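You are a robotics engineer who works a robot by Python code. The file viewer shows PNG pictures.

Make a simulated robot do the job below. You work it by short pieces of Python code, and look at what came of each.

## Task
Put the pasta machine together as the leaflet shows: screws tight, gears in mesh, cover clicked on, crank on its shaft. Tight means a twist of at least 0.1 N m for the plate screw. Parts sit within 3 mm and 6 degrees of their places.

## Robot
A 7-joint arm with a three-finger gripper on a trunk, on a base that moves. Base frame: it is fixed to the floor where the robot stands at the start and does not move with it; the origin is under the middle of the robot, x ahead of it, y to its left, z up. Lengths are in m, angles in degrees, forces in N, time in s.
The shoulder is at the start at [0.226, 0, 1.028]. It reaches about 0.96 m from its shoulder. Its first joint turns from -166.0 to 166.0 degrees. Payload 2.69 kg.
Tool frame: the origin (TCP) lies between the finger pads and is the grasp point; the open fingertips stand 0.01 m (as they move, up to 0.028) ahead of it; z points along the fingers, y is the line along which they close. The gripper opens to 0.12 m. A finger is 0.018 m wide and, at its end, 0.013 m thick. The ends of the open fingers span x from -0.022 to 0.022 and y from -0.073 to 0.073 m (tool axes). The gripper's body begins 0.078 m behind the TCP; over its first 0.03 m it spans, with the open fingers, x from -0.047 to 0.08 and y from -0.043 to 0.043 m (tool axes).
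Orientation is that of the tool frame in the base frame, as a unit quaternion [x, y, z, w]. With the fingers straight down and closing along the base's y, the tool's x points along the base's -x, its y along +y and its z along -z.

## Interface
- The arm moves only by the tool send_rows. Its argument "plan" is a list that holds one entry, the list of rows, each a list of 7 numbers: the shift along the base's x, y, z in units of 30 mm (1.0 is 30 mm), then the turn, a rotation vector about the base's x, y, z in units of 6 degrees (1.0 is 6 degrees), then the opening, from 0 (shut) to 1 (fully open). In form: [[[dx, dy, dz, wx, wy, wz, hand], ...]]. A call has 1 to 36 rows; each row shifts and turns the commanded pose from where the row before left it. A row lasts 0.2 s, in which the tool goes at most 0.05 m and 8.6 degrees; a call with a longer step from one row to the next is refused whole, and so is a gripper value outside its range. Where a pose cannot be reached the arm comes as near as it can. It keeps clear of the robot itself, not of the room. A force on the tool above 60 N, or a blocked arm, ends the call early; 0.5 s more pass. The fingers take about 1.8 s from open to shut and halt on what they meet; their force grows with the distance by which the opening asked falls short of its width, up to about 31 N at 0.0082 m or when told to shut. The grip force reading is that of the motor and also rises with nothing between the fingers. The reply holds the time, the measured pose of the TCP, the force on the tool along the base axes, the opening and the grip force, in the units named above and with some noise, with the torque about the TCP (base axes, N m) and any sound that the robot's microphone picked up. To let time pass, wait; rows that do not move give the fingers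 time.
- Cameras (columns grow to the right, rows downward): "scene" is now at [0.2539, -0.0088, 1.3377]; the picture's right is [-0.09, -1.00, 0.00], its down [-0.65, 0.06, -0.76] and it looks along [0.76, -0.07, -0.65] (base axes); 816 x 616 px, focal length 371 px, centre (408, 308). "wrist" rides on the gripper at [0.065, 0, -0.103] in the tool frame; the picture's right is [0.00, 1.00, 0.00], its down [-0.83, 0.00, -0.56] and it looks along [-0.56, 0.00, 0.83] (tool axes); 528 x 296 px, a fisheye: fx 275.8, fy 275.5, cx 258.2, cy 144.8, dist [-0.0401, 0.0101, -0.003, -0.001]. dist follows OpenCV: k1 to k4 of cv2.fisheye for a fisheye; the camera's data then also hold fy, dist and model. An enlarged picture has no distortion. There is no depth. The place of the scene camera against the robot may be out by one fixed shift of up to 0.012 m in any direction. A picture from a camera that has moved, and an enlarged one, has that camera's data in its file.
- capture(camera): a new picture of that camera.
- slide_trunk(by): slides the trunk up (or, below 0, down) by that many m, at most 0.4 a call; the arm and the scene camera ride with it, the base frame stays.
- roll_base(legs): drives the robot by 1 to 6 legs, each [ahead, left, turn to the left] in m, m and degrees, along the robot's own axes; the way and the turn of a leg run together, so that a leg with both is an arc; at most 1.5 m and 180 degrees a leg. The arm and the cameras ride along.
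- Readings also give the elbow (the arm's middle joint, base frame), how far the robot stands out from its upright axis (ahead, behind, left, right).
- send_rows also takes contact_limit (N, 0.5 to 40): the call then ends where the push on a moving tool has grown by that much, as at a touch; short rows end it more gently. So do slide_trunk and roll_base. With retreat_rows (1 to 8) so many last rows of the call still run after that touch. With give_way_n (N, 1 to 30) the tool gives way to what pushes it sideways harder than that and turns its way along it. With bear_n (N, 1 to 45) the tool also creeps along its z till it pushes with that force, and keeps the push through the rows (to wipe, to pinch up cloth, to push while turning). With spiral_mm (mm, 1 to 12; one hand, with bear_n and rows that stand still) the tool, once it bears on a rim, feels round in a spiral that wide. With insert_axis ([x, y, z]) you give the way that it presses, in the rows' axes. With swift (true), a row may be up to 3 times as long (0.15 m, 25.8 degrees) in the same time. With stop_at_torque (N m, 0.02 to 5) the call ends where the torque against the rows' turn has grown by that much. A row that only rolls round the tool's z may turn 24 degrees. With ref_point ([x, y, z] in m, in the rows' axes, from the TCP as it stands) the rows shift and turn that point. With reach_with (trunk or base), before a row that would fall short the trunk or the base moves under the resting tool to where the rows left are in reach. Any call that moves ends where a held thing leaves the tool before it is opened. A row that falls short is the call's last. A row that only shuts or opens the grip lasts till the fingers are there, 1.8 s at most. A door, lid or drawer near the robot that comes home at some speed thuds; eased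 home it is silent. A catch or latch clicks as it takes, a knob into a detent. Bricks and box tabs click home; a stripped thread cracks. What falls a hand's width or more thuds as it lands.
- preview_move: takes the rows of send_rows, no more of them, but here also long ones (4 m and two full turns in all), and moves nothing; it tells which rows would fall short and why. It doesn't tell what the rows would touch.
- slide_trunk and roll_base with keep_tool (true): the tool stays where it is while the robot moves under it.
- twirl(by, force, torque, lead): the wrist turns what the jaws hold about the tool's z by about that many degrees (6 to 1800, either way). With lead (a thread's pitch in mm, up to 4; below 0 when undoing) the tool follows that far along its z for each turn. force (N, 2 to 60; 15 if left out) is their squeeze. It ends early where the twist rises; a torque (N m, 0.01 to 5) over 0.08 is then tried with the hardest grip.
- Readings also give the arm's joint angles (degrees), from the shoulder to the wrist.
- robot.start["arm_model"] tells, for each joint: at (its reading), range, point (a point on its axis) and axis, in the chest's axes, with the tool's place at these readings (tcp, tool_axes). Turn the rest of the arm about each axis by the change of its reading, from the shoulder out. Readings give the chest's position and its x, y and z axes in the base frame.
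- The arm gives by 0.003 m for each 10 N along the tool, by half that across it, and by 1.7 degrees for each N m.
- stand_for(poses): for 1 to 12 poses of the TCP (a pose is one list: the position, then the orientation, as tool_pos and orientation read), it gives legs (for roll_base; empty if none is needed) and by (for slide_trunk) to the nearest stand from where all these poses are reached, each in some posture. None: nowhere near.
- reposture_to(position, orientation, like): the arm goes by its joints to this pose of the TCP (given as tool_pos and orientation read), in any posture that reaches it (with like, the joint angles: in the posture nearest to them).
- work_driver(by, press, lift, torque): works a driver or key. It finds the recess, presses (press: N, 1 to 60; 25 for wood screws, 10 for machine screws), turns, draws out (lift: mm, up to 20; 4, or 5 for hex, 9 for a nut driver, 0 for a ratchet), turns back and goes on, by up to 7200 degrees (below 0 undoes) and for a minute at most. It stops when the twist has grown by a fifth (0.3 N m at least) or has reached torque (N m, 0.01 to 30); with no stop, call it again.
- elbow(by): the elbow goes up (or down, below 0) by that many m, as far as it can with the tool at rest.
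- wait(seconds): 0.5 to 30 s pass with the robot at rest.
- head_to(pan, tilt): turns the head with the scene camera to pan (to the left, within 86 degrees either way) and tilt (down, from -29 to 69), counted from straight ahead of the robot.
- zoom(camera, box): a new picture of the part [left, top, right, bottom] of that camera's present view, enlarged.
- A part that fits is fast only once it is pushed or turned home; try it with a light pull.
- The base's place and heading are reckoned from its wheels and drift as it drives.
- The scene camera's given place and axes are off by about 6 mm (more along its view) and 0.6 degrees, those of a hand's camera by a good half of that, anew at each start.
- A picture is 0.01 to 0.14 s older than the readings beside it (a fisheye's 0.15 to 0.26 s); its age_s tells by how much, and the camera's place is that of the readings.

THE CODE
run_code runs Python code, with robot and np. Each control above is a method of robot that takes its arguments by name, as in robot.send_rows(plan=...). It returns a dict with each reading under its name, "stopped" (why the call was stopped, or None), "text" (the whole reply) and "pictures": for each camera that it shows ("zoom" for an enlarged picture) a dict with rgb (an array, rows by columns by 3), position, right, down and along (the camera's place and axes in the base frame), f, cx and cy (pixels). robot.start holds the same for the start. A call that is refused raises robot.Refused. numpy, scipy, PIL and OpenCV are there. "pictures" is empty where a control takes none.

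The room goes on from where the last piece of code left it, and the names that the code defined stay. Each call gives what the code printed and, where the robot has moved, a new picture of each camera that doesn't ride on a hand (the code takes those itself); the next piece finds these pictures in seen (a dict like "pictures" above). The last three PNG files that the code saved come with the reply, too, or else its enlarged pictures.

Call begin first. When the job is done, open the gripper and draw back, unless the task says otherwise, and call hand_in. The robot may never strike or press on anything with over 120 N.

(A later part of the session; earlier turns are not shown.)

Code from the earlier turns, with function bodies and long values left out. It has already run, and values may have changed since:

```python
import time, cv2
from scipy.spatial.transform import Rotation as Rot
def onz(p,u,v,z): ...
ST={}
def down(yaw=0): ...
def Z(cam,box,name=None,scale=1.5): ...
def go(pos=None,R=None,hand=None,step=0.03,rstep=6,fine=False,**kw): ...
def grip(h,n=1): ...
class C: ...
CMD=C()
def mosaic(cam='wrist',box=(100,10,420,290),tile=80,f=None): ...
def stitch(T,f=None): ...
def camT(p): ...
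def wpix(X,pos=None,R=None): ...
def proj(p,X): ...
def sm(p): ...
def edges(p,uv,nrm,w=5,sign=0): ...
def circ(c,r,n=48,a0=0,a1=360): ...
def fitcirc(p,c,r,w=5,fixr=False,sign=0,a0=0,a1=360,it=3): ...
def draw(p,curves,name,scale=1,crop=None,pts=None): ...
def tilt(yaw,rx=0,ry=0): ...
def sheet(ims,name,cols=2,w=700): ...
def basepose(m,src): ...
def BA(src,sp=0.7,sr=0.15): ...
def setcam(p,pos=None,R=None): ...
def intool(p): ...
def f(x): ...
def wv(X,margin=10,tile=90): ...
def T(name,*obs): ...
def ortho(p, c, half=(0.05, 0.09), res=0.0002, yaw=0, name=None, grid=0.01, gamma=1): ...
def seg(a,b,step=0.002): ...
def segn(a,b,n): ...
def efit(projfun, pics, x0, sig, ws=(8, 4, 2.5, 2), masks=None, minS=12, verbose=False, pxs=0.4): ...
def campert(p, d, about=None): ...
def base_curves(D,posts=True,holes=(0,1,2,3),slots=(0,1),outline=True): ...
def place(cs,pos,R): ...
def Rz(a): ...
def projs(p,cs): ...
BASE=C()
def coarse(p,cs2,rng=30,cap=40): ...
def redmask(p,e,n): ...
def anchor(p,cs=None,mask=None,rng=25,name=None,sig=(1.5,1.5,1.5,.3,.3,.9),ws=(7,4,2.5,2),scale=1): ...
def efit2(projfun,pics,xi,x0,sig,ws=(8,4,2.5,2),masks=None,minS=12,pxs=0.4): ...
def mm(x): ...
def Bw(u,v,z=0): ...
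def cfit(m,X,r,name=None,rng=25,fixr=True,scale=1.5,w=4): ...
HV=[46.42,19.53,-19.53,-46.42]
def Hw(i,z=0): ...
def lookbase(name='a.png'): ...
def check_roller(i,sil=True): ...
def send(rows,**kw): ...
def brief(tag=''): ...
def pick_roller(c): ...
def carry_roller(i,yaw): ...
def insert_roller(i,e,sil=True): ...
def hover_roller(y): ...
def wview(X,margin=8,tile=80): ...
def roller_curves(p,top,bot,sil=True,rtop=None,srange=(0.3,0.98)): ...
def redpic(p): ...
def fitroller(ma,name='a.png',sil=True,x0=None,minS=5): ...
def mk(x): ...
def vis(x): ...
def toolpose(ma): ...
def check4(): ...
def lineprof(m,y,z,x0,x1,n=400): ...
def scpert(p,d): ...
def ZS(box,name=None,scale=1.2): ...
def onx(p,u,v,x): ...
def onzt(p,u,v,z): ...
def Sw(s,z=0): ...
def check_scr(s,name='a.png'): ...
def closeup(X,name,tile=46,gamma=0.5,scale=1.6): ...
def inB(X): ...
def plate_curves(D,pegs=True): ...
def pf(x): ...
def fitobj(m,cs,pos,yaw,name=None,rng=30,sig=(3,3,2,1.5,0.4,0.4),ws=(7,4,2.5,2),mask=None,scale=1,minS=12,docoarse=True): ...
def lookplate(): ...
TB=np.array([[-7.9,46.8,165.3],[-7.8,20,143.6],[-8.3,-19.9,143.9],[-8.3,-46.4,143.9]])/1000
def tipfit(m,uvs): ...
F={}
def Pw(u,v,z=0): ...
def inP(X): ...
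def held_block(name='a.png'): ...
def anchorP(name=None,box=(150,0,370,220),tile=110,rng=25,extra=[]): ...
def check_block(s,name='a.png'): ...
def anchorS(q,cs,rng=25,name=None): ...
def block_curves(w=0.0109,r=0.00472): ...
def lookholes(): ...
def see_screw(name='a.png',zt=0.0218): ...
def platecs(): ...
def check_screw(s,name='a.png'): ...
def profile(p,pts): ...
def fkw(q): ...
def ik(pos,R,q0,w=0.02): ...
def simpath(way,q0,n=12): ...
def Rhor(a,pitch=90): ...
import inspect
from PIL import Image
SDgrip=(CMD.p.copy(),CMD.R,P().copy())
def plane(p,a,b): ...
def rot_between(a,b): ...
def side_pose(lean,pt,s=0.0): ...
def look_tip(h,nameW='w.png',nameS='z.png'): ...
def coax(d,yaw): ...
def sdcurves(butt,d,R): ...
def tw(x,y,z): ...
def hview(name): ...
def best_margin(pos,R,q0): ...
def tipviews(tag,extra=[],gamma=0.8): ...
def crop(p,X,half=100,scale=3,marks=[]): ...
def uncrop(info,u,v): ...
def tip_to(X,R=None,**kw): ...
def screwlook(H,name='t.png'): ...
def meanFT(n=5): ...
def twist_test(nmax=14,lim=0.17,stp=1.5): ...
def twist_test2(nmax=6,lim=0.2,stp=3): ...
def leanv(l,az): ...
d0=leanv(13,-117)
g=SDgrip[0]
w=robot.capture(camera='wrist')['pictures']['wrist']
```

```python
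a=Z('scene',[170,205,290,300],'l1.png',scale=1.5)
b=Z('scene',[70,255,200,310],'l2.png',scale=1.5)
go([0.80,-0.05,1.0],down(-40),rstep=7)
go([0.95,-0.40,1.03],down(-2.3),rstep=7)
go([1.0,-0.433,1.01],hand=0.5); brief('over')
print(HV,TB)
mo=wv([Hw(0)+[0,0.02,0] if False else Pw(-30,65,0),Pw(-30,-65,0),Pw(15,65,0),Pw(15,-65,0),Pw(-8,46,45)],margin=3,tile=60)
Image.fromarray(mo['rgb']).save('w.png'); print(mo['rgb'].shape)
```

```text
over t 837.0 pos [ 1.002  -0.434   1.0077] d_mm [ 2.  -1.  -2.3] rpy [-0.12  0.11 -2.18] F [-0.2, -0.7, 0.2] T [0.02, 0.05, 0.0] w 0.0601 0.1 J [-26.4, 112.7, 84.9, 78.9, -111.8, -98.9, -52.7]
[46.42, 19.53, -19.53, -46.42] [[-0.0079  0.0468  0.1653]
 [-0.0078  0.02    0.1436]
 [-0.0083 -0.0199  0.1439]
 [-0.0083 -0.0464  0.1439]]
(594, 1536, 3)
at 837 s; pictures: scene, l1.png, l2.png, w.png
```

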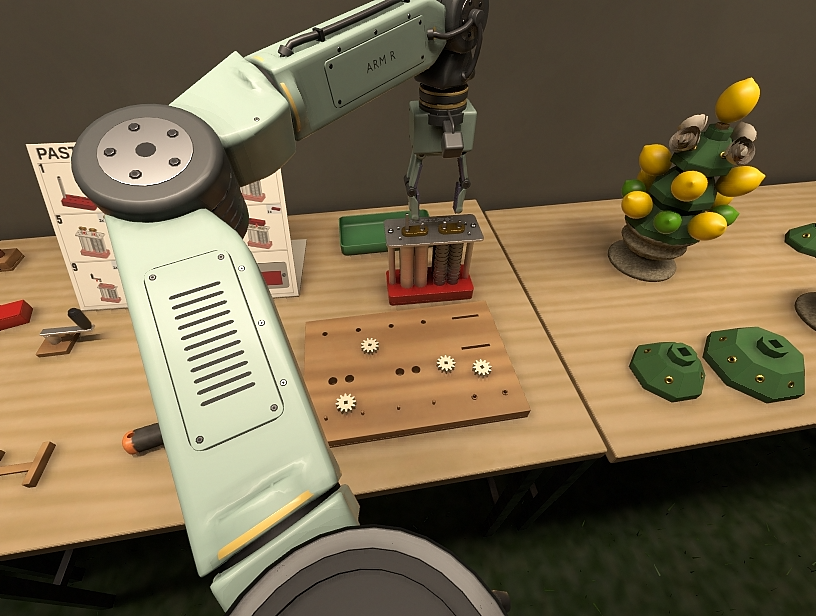

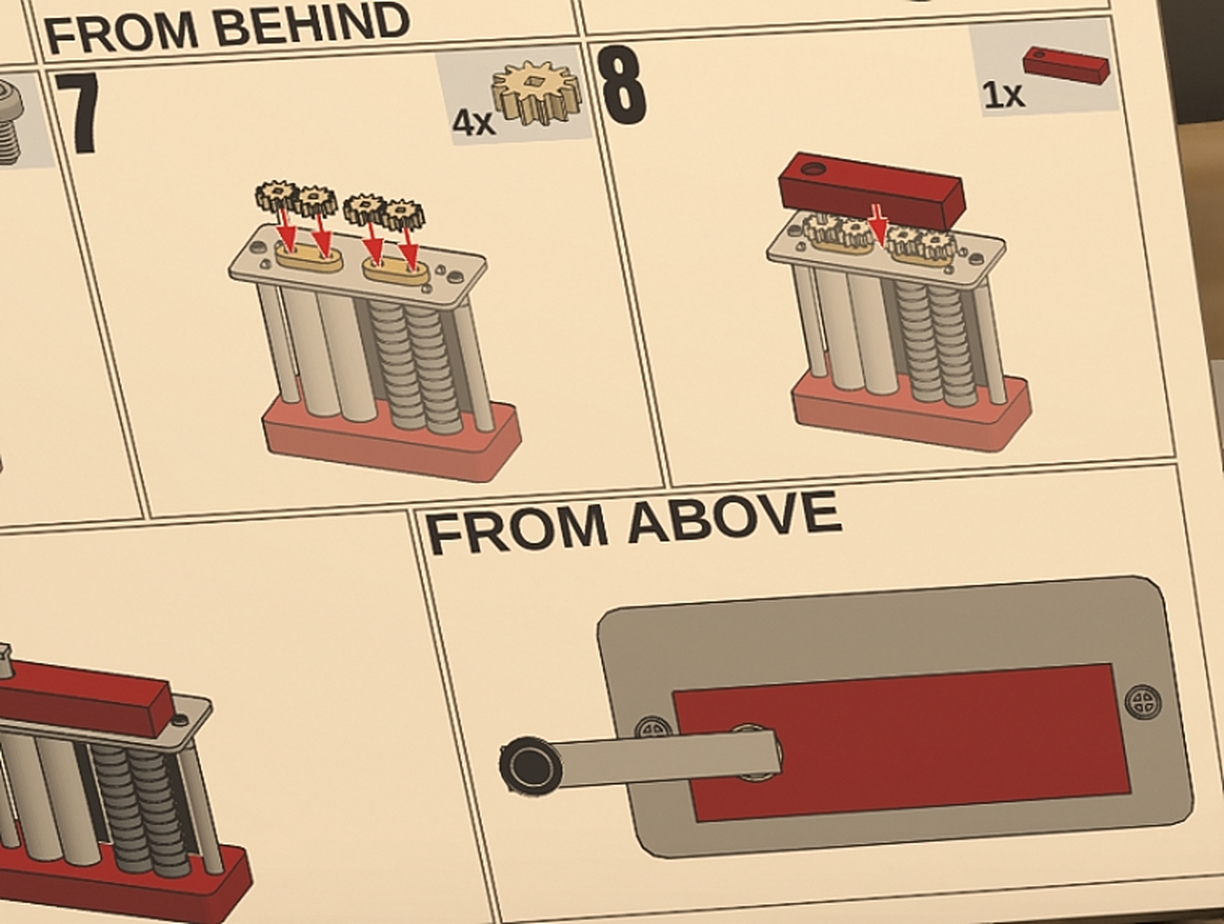

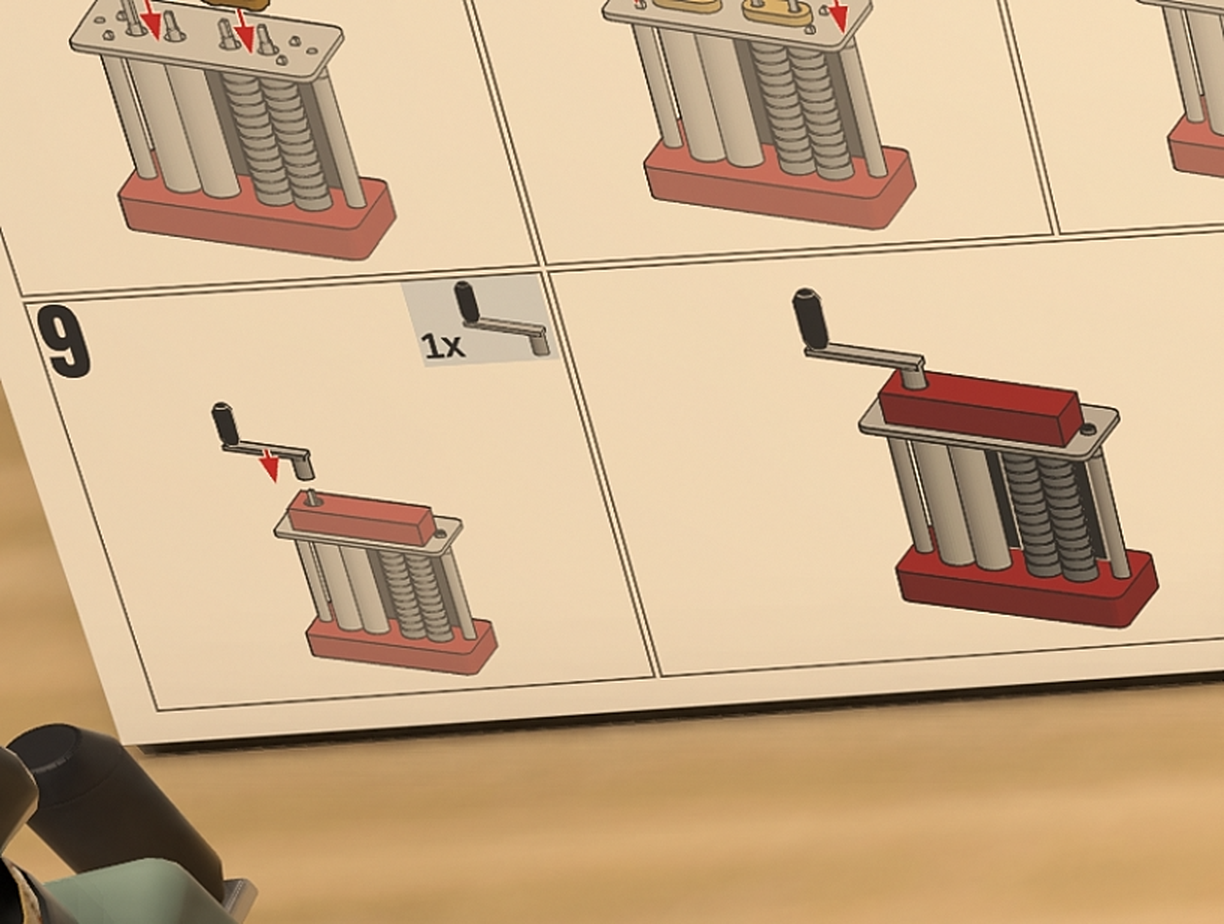

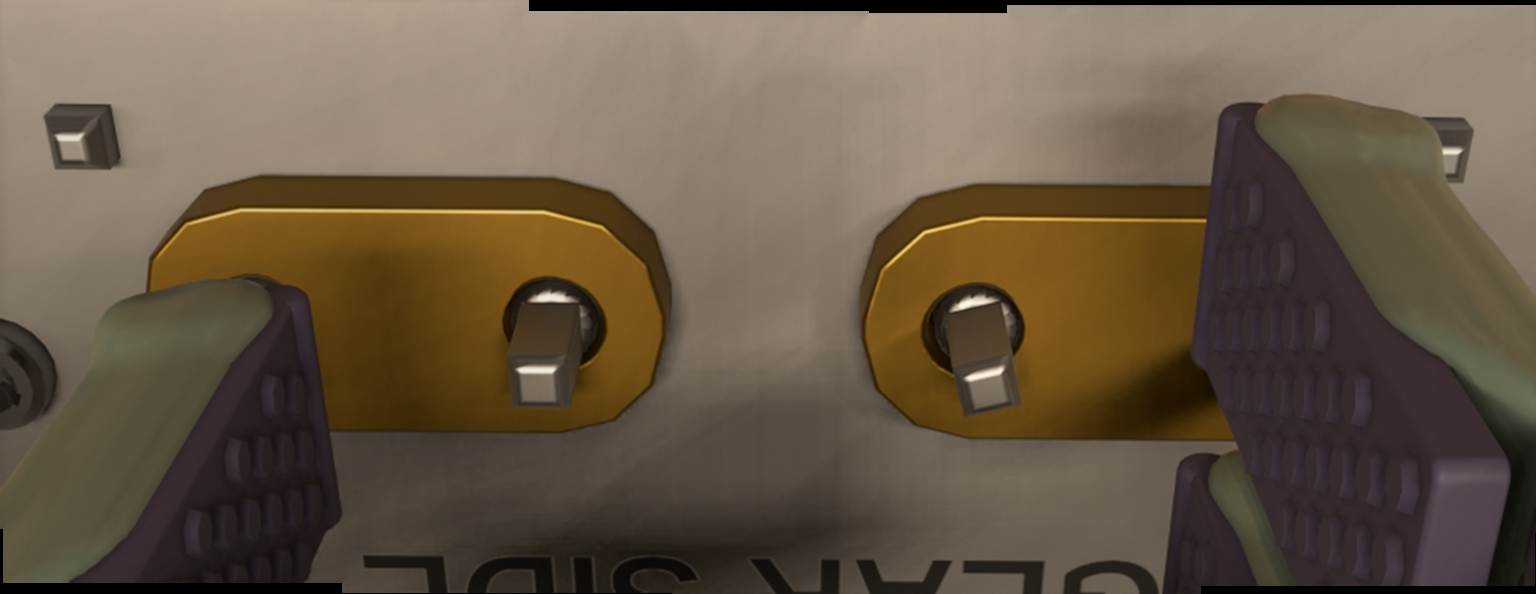

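```python
go([1.045,-0.434,1.025],hand=0.3); brief('over')
ma=anchorP('a.png',box=(110,0,410,200),tile=75)
print(toolpose(ma) if True else '')
ims=[]
for i in range(4):
    zt=(165.3 if i==0 else 143.8)
    c=Hw(i,zt-0.0)
    o=ortho(ma,c,half=(0.008,0.008),res=0.00004,yaw=BASE.yaw,name=None,grid=None) 
    ims.append(o)
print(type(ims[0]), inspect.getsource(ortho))
```

```text
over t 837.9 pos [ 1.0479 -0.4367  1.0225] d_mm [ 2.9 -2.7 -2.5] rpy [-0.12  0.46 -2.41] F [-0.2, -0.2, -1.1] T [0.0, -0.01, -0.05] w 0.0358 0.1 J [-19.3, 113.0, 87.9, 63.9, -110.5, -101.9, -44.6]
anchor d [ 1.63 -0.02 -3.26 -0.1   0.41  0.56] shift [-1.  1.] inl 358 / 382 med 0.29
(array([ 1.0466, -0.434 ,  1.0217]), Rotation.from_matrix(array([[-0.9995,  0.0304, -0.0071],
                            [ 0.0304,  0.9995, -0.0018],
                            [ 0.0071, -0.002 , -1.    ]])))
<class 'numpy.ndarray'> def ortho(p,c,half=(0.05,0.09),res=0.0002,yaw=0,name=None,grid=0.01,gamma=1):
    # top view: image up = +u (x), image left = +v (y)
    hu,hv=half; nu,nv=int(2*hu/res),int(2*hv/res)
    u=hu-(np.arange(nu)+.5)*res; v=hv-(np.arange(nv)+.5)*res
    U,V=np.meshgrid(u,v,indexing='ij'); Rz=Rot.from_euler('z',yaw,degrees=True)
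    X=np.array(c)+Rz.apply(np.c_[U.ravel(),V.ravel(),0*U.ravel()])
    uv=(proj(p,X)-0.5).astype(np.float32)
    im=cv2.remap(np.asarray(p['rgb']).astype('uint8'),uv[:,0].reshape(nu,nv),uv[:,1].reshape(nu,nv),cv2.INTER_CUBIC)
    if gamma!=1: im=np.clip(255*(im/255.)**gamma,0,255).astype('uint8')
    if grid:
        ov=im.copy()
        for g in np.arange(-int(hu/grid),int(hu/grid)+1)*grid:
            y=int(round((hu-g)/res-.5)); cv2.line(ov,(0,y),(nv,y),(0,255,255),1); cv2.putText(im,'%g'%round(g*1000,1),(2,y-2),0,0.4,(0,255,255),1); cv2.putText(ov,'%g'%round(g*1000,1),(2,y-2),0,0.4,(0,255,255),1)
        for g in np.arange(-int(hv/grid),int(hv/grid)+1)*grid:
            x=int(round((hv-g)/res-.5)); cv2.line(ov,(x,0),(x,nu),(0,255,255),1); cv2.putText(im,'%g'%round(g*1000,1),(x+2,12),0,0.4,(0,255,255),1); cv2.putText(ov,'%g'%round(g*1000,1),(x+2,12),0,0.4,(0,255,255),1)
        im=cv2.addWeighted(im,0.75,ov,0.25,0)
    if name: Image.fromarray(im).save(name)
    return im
at 838 s; pictures: scene
```

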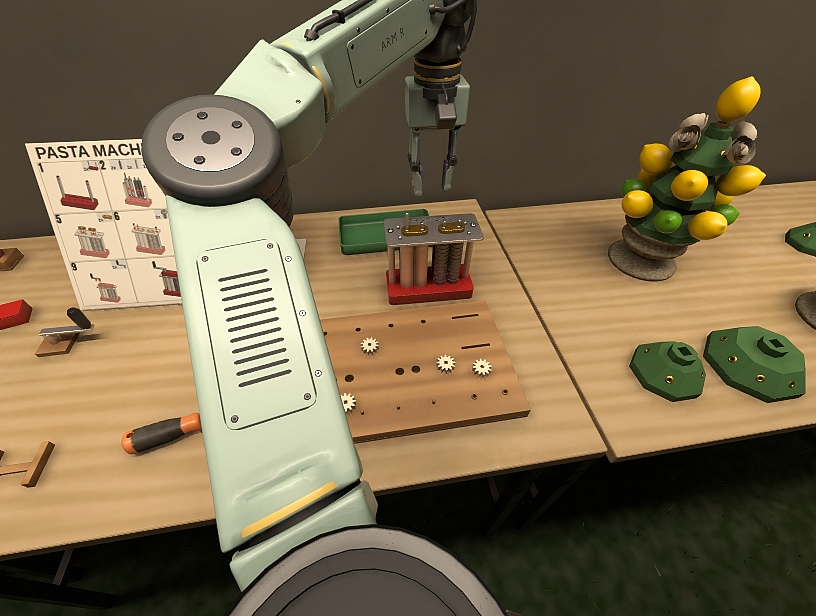

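```python
draw(ma,platecs(),'a.png',0.7)
ims=[ortho(ma,Hw(i,165.3 if i==0 else 143.8),half=(0.007,0.007),res=0.00004,yaw=BASE.yaw,grid=0.002,gamma=0.7) for i in range(4)]
Image.fromarray(np.hstack(ims)).save('t.png')
```

```text
at 838 s; pictures: a.png, t.png
```

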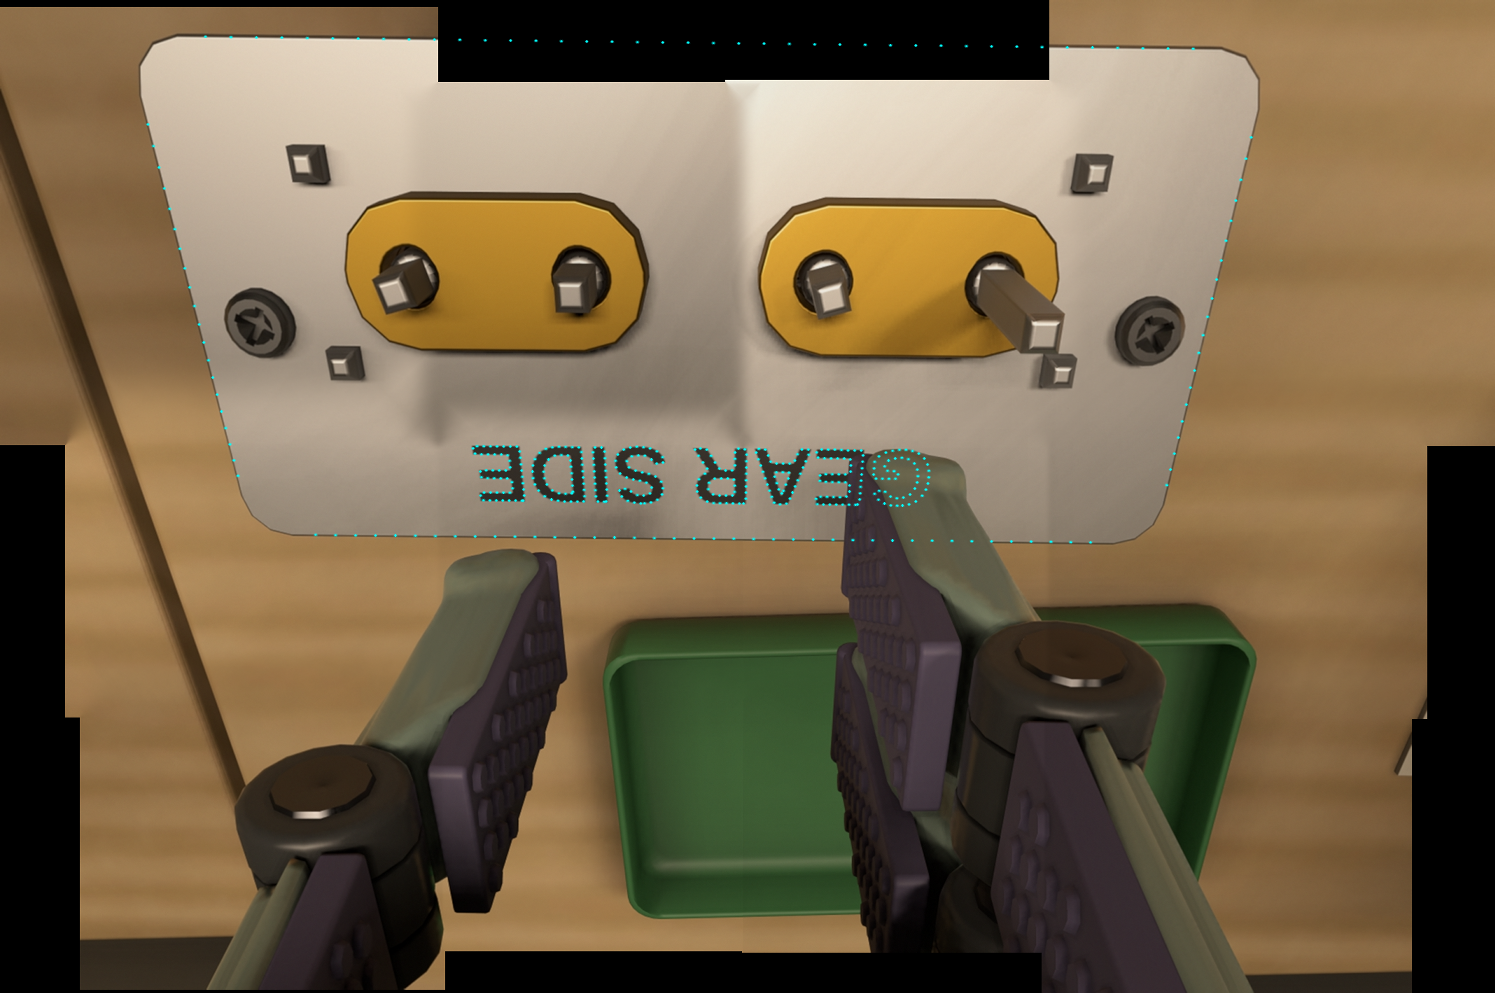

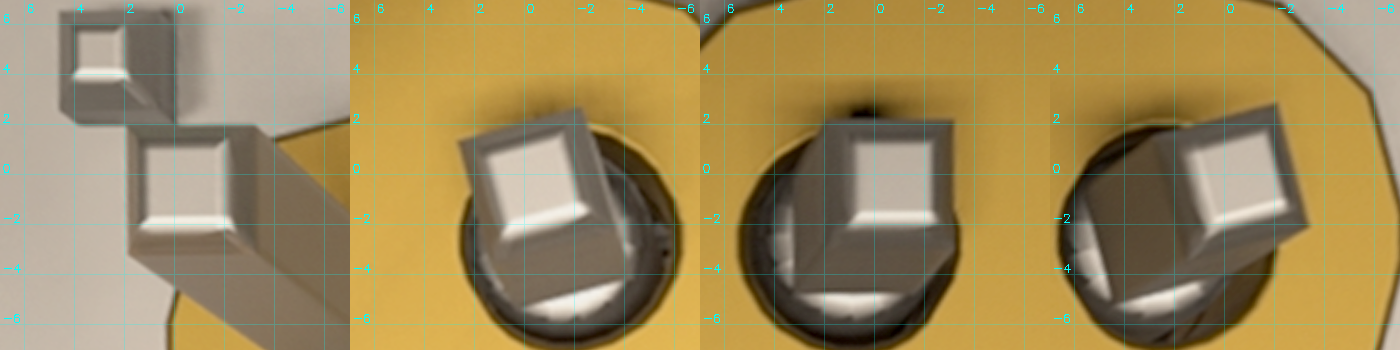

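```python
SH=[Bw(-8.12-0.2,46.42-0.45,165.3),Bw(-8.12-0.15,19.53-0.35,143.8),Bw(-8.12,-19.53-0.75,143.8),Bw(-8.12+0.1,-46.42-0.5,143.8)]
SA=[BASE.yaw-0.5,BASE.yaw+15.3,BASE.yaw-0.5,BASE.yaw+14.3]
GZ=0.813
go([0.90,-0.42,1.02],down(-45),rstep=7,hand=0.36)
g=np.r_[F['g2'][:2],GZ]
go([g[0],g[1]-0.03,0.90],down(-92),rstep=7); brief('over g2')
m=wv([g+v for v in ([0.02,0,0],[-0.02,0,0],[0,0.02,0],[0,-0.02,0])],margin=2,tile=50)
o=ortho(m,g,half=(0.02,0.02),res=0.00005,yaw=0,grid=0.005,name='t.png')
```

```text
over g2 t 841.6 pos [ 0.8151 -0.4517  0.8962] d_mm [ 0.7 -1.6 -3.8] rpy [  0.24   0.09 -92.27] F [0.1, 0.0, -0.3] T [-0.02, -0.01, 0.0] w 0.0431 0.0 J [-36.4, 98.9, 78.5, 123.1, -103.6, -94.6, 4.5]
at 842 s; pictures: scene, t.png
```

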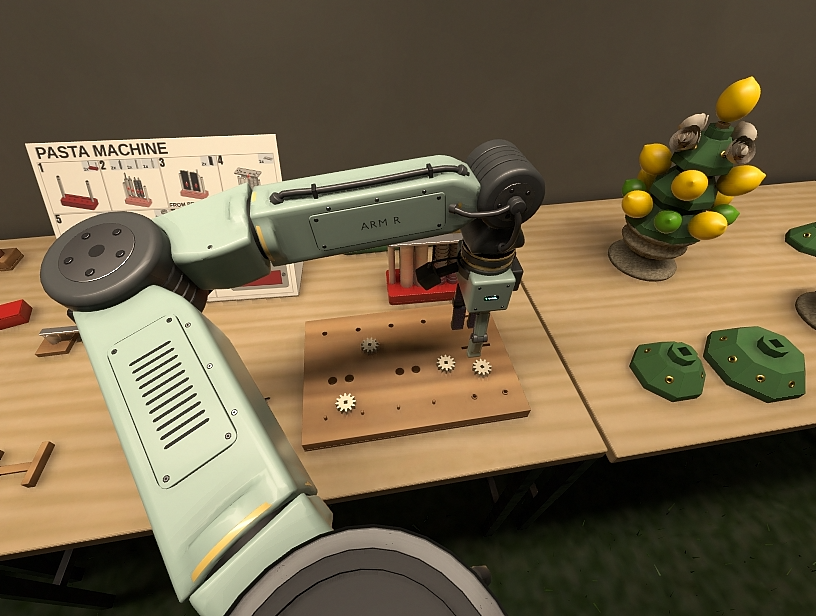

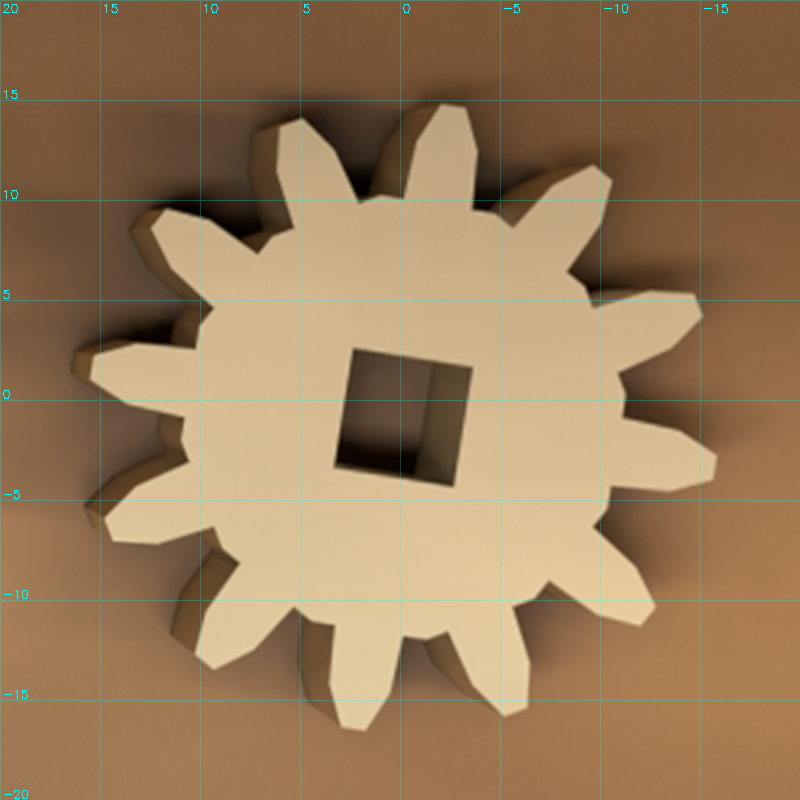

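```python
def gearcs(sq=True):
    cs=[]
    for k in range(12):
        R_=Rz(30*k)
        for sg in (1,-1):
            a,b,c=[np.array([r,sg*h,0])/1000 for r,h in ((10.7,1.68),(13.15,1.47),(15.35,0.6))]
            cs.append(R_.apply(np.linspace(a+(b-a)*0.2,a+(b-a)*0.8,3))); cs.append(R_.apply(np.linspace(b+(c-b)*0.2,b+(c-b)*0.8,3)))
        cs.append(R_.apply(np.array([[15.37,-0.3,0],[15.37,0,0],[15.37,0.3,0]])/1000))
    if sq:
        for k in range(4): cs.append(Rz(90*k).apply(np.linspace([0.00294,-0.0024,0],[0.00294,0.0024,0],9)))
    return cs
GC=gearcs()
def gview(g,tile=60):
    return wv([g+v for v in ([0.019,0,0],[-0.019,0,0],[0,0.019,0],[0,-0.019,0])],margin=2,tile=tile)
def gscore(m,pos,yaw):
    g_=cv2.GaussianBlur(m['rgb'].astype(np.float32).mean(2),(0,0),1.2) if 'g_' not in m else m['g_']; m['g_']=g_
    # teeth bright vs gaps dark
    a=np.radians(yaw+30*np.arange(12)); out=0
    def smp(r,a):
        X=np.array(pos)+np.c_[r*np.cos(a),r*np.sin(a),0*a]; uv=proj(m,X).astype(np.float32)
        return cv2.remap(g_,uv[:,0:1],uv[:,1:2],cv2.INTER_LINEAR).ravel()
    s=0
    for r in (0.0118,0.0132,0.0146): s+=np.sum(np.clip(smp(r,a)-0.5*(smp(r,a+0.2)+smp(r,a-0.2)),-30,50))
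    s+=np.sum(np.clip(smp(0.0146,a)-smp(0.0162,a),-30,50))
    return s
def gfit(m,g,yaw=None,rng=3.0,name=None,sigz=3,dy=15):
    ys=np.arange(-15,15,2.) if yaw is None else yaw+np.arange(-dy,dy+.1,1.5)
    best=max(((gscore(m,g+[dx/1000,dy_/1000,0],y),dx,dy_,y) for dx in np.arange(-rng,rng+.1,0.75) for dy_ in np.arange(-rng,rng+.1,0.75) for y in ys))
    pos=g+[best[1]/1000,best[2]/1000,0]; y=best[3]
    if yaw is None:
        def sqs(y):
            g_=m['g_']; s=0
            for k in range(4):
                for t in (-2.3,2.3):
                    X=pos+Rz(y+90*k).apply(np.array([[2.3,t,0],[3.6,t,0],[3.6,0,0]])/1000); uv=proj(m,X).astype(np.float32); v=cv2.remap(g_,uv[:,0:1],uv[:,1:2],cv2.INTER_LINEAR).ravel(); s+=0.5*(v[1]+v[2])-v[0]
            return s
        y=max((y-30,y,y+30),key=sqs)
    o=m['position']; d=(pos-o)/np.linalg.norm(pos-o)
    def pose(x): return pos+np.array([x[0],x[1],0])/1000+d/abs(d[2])*(-x[2])/1000,Rot.from_rotvec([x[4],x[5],0],degrees=True)*Rz(x[3])
    x0=np.array([0,0,0,y,0,0.])
    x,info=efit2(lambda x:[projs(m,place(GC,*pose(x)))],[m],x0,x0,(2,2,sigz,3,0.3,0.3),ws=(6,4,2.5,2),minS=6)
    p_,R_=pose(x); pz=onz(m,*proj(m,p_)[0],g[2])
    print('gear',p_.round(4),'at z',pz.round(4),'yaw',round(x[3],1),'inl',info['inl'],'/',info['n'],'tool',(CMD.R.inv().apply(p_-CMD.p)*1000).round(2))
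    if name: draw(m,place(GC,p_,R_),name,1)
    return p_,x[3],pz
gp_,gy,gz=gfit(m,g,name='t.png')
```

```text
gear [ 0.8137 -0.4193  0.8181] at z [ 0.8135 -0.4203  0.813 ] yaw -9.1 inl 200 / 216 tool [30.78 -1.75 81.91]
at 842 s; pictures: t.png
```

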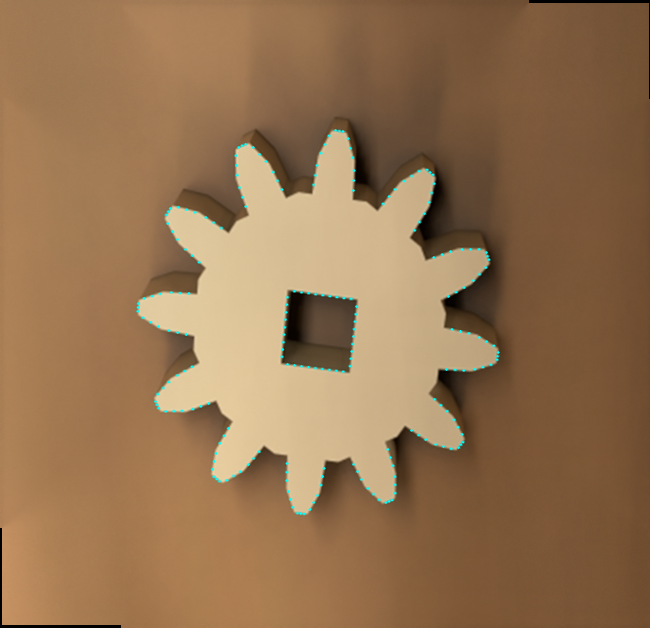

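```python
def gear_approach(gp_,psi,gy,h=0.35):
    R=down(psi); off=R.apply([0,0.0009,0])
    go([gp_[0]-off[0],gp_[1]-off[1],0.858],R,hand=h,step=0.015); brief('pre')
    g=np.r_[gp_[:2],gp_[2]]
    m=gview(g); p_,y,pz=gfit(m,g,gy,dy=3)
    R=down(psi+(y-gy)); off=R.apply([0,0.0009,0])
    go([p_[0]-off[0],p_[1]-off[1],0.845],R,step=0.005,contact_limit=2.5)
    r=go([CMD.p[0],CMD.p[1],0.826],step=0.0015,contact_limit=2.5); brief('touch')
    g=CMD.p+CMD.R.apply([0,0.0009,0.018])
    m=gview(g); p_,y,pz=gfit(m,g,y,dy=3,name='t.png')
    return p_,y
p_,y=gear_approach(gp_,gy-90,gy)
w=robot.capture(camera='wrist')['pictures']['wrist']
Image.fromarray(w['rgb']).resize((1056,592)).save('w0.png')
```

```text
pre t 842.8 pos [ 0.8127 -0.4197  0.8536] d_mm [-0.1 -0.6 -4.4] rpy [  0.17  -0.15 -99.33] F [0.1, -0.5, -0.5] T [0.01, -0.02, -0.04] w 0.0418 0.1 J [-42.2, 94.8, 82.8, 127.7, -98.1, -92.6, 13.6]
gear [ 0.8165 -0.4183  0.8178] at z [ 0.8166 -0.4181  0.8181] yaw -9.0 inl 199 / 216 tool [ 1.46  3.56 40.16]
STOPPED: stopped in row 8: the force on the tool changed by as much as was aske
touch t 846.0 pos [ 0.8163 -0.4214  0.8324] d_mm [ 0.6 -3.3  0. ] rpy [  0.16   0.01 -99.33] F [-0.2, -0.3, -0.2] T [0.0, 0.02, -0.02] w 0.0418 0.1 J [-42.0, 93.2, 85.6, 127.3, -95.1, -91.5, 14.1]
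gear [ 0.8147 -0.4176  0.8143] at z [ 0.8147 -0.4176  0.8144] yaw -8.5 inl 196 / 216 tool [ 0.31 -1.05 18.06]
at 846 s; pictures: scene, t.png, w0.png
```

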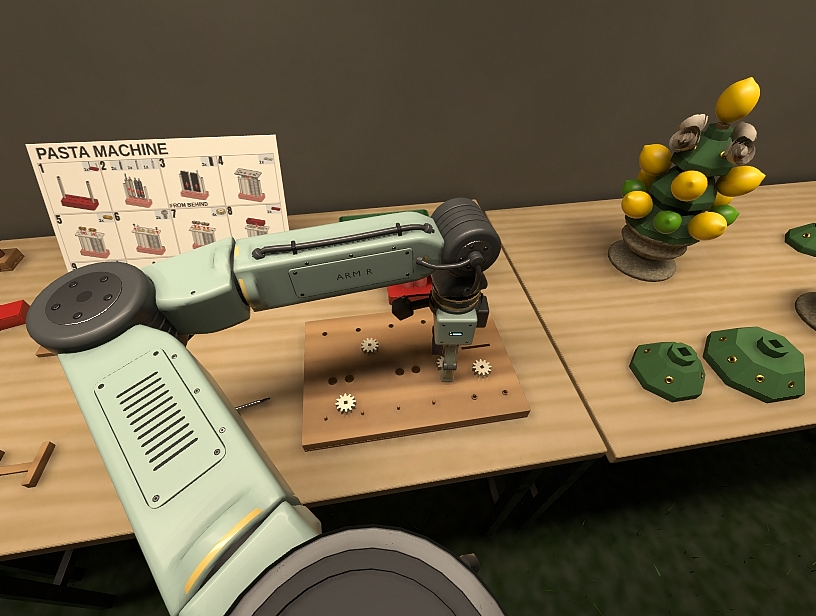

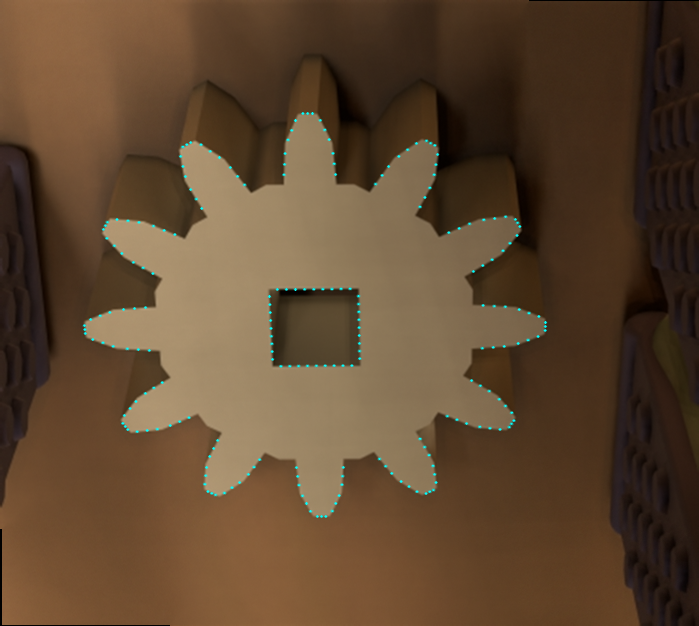

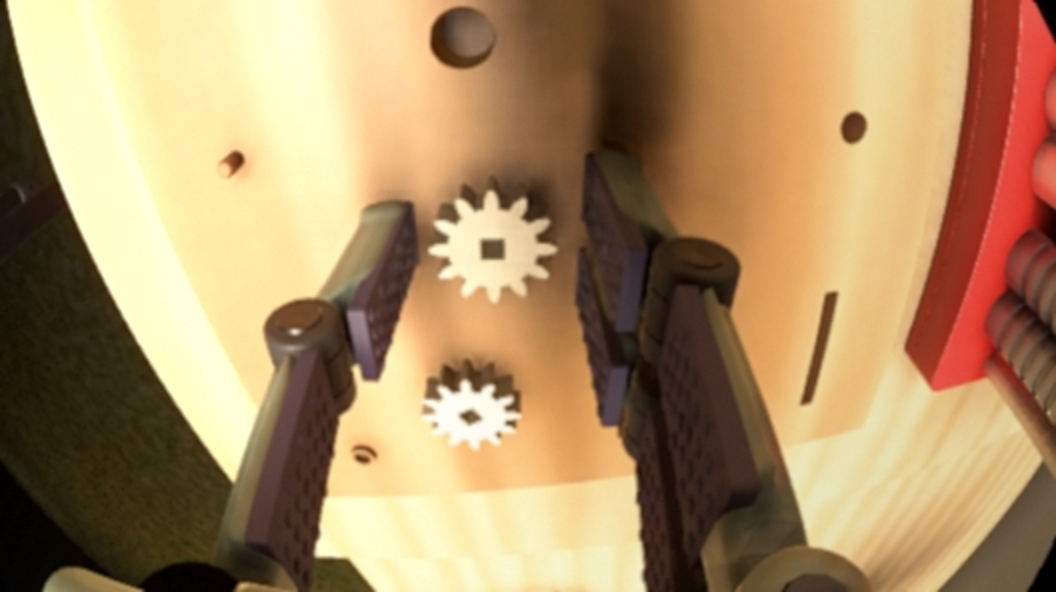

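```python
def gear_close(p_,y,rel=0):
    e=CMD.R.inv().apply(p_-CMD.p)
    go(CMD.p+CMD.R.apply([e[0]*0.7,(e[1]-0.0004)*0.7,0])+[0,0,0.0008],step=0.002); brief('centred')
    grip(0.27); grip(0.185,2); brief('closed')
    go(CMD.p+[0,0,0.03],step=0.008); brief('lifted')
    return gear_inhand(y)
def handyaw(R=None):
    R=CMD.R if R is None else R
    x=R.apply([-1,0,0]); return np.degrees(np.arctan2(x[1],x[0]))
def gear_inhand(y,name='t.png'):
    g=CMD.p+CMD.R.apply([0,0.0005,0.0185]); m=gview(g); p_,y,pz=gfit(m,g,y,dy=4.5,name=name,rng=2.25)
    e=CMD.R.inv().apply(p_-CMD.p); rel=(y-handyaw()+45)%90-45; print('in hand',(e*1000).round(2),'rel',round(rel,2))
    return e,rel
GE,GR=gear_close(p_,y)
w=robot.capture(camera='wrist')['pictures']['wrist']
Image.fromarray(w['rgb']).resize((1056,592)).save('w0.png')
```

```text
centred t 846.3 pos [ 0.8161 -0.4198  0.8324] d_mm [ 1.4 -2.1 -0.8] rpy [  0.16   0.01 -99.33] F [-0.2, -0.5, 1.1] T [-0.01, 0.01, 0.02] w 0.0418 0.0 J [-42.0, 93.2, 85.4, 127.5, -95.3, -91.6, 13.9]
  NOTE: ['mean force: [0.01, -0.17, -0.23]']
  NOTE: ['mean force: [0.17, 0.04, 0.0]']
closed t 847.9 pos [ 0.8161 -0.4197  0.8325] d_mm [ 1.4 -2.  -0.7] rpy [  0.16   0.01 -99.33] F [-0.2, 0.2, 0.2] T [0.0, 0.03, -0.01] w 0.0293 23.9 J [-42.0, 93.2, 85.4, 127.5, -95.3, -91.6, 13.9]
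lifted t 849.1 pos [ 0.8143 -0.4193  0.8629] d_mm [-0.4 -1.6 -0.3] rpy [  0.16   0.01 -99.33] F [-0.7, 0.5, 0.5] T [-0.02, -0.02, 0.02] w 0.0293 23.9 J [-42.1, 94.9, 81.2, 127.0, -99.1, -94.0, 14.0]
gear [ 0.8156 -0.4176  0.8441] at z [ 0.8157 -0.4173  0.8447] yaw -8.6 inl 185 / 211 tool [ 0.25  0.9  19.1 ]
in hand [ 0.25  0.9  19.1 ] rel 0.42
at 849 s; pictures: scene, t.png, w0.png
```

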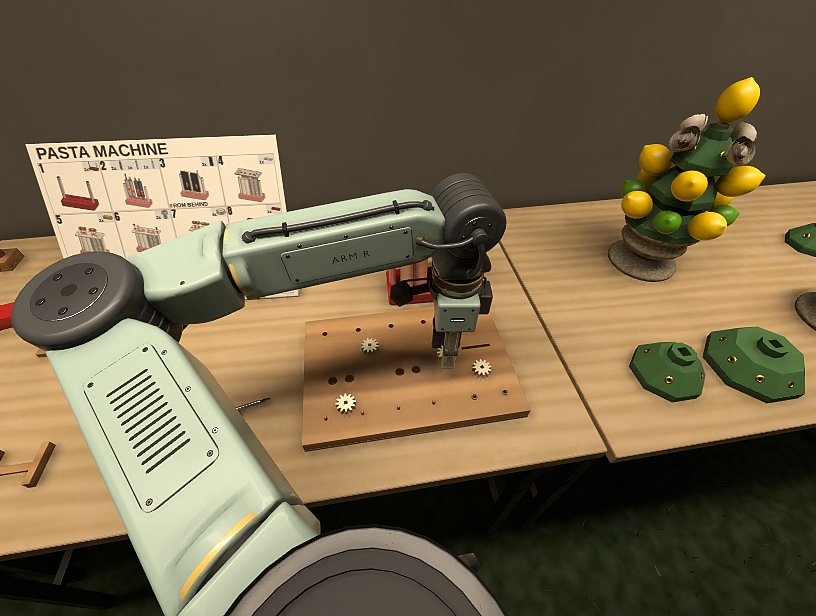

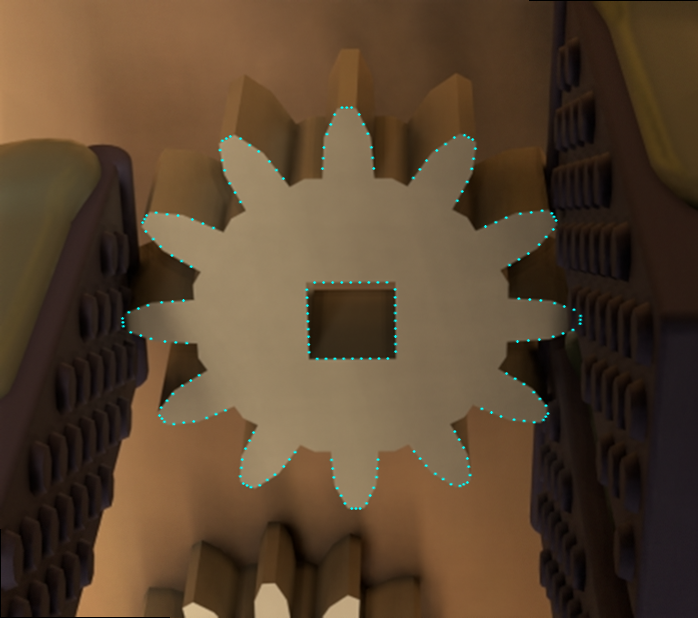

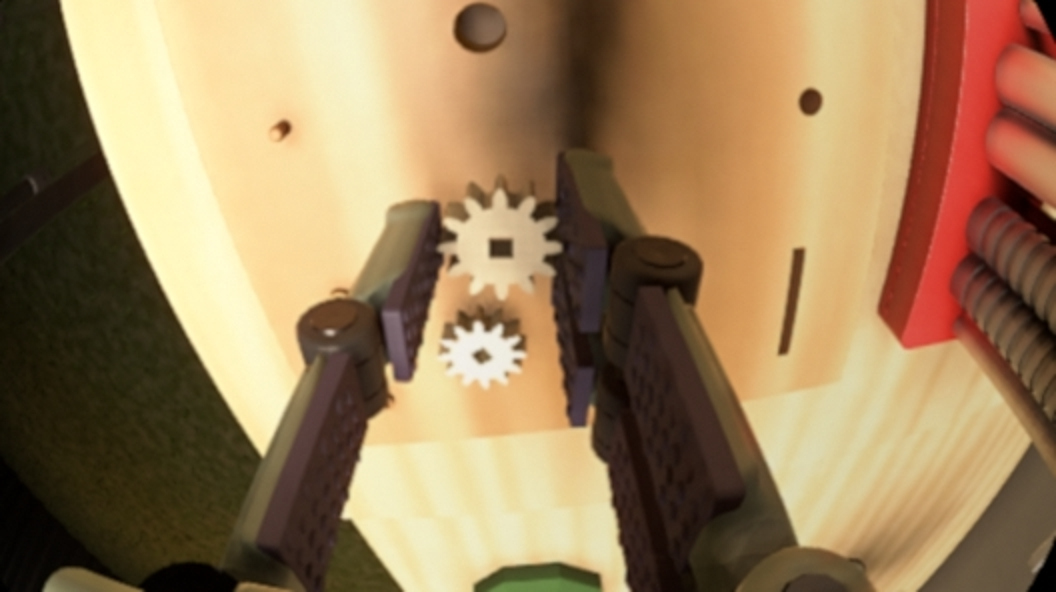

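```python
GTH=0.010
def gear_pose(i,gap):
    R=down(GPSI); tgt=SH[i]+[0,0,gap]
    return tgt-R.apply(GE+[0,0,GTH]),R
GPSI=SA[0]-90-GR
p,R=gear_pose(0,0.007); print(p)
go([0.86,-0.40,1.02],R,step=0.025); go(p+[0,0,0.015],step=0.025); go(p,step=0.005,contact_limit=2.5); brief('over')
ma=anchorP('a.png',box=(130,0,390,260),tile=90)
def gerr(ma,i):
    tp,tR=toolpose(ma); gb=tp+tR.apply(GE+[0,0,GTH]); e=SH[i]-gb; a=(SA[i]-(handyaw(tR)+GR)+45)%90-45
    print('shaft - gear bottom (mm)',(e*1000).round(2),'angle',round(a,2)); return e,a
e,a=gerr(ma,0)
zs=ZS([375,175,455,240],'z.png')
```

```text
[ 1.017  -0.3875  1.0062]
over t 854.0 pos [ 1.0165 -0.3921  1.0081] d_mm [-0.5 -4.6  1.9] rpy [ -0.08   0.08 -93.49] F [-0.9, -0.6, 0.8] T [0.0, 0.01, -0.02] w 0.0293 23.8 J [-29.5, 106.8, 78.2, 78.1, -104.4, -104.7, 41.6]
anchor d [-0.35 -1.77  1.01 -0.01  0.07  0.36] shift [  3. -17.] inl 65 / 77 med 0.11
shaft - gear bottom (mm) [ 0.39  1.77 -8.01] angle -0.36
at 854 s; pictures: scene, a.png, z.png
```

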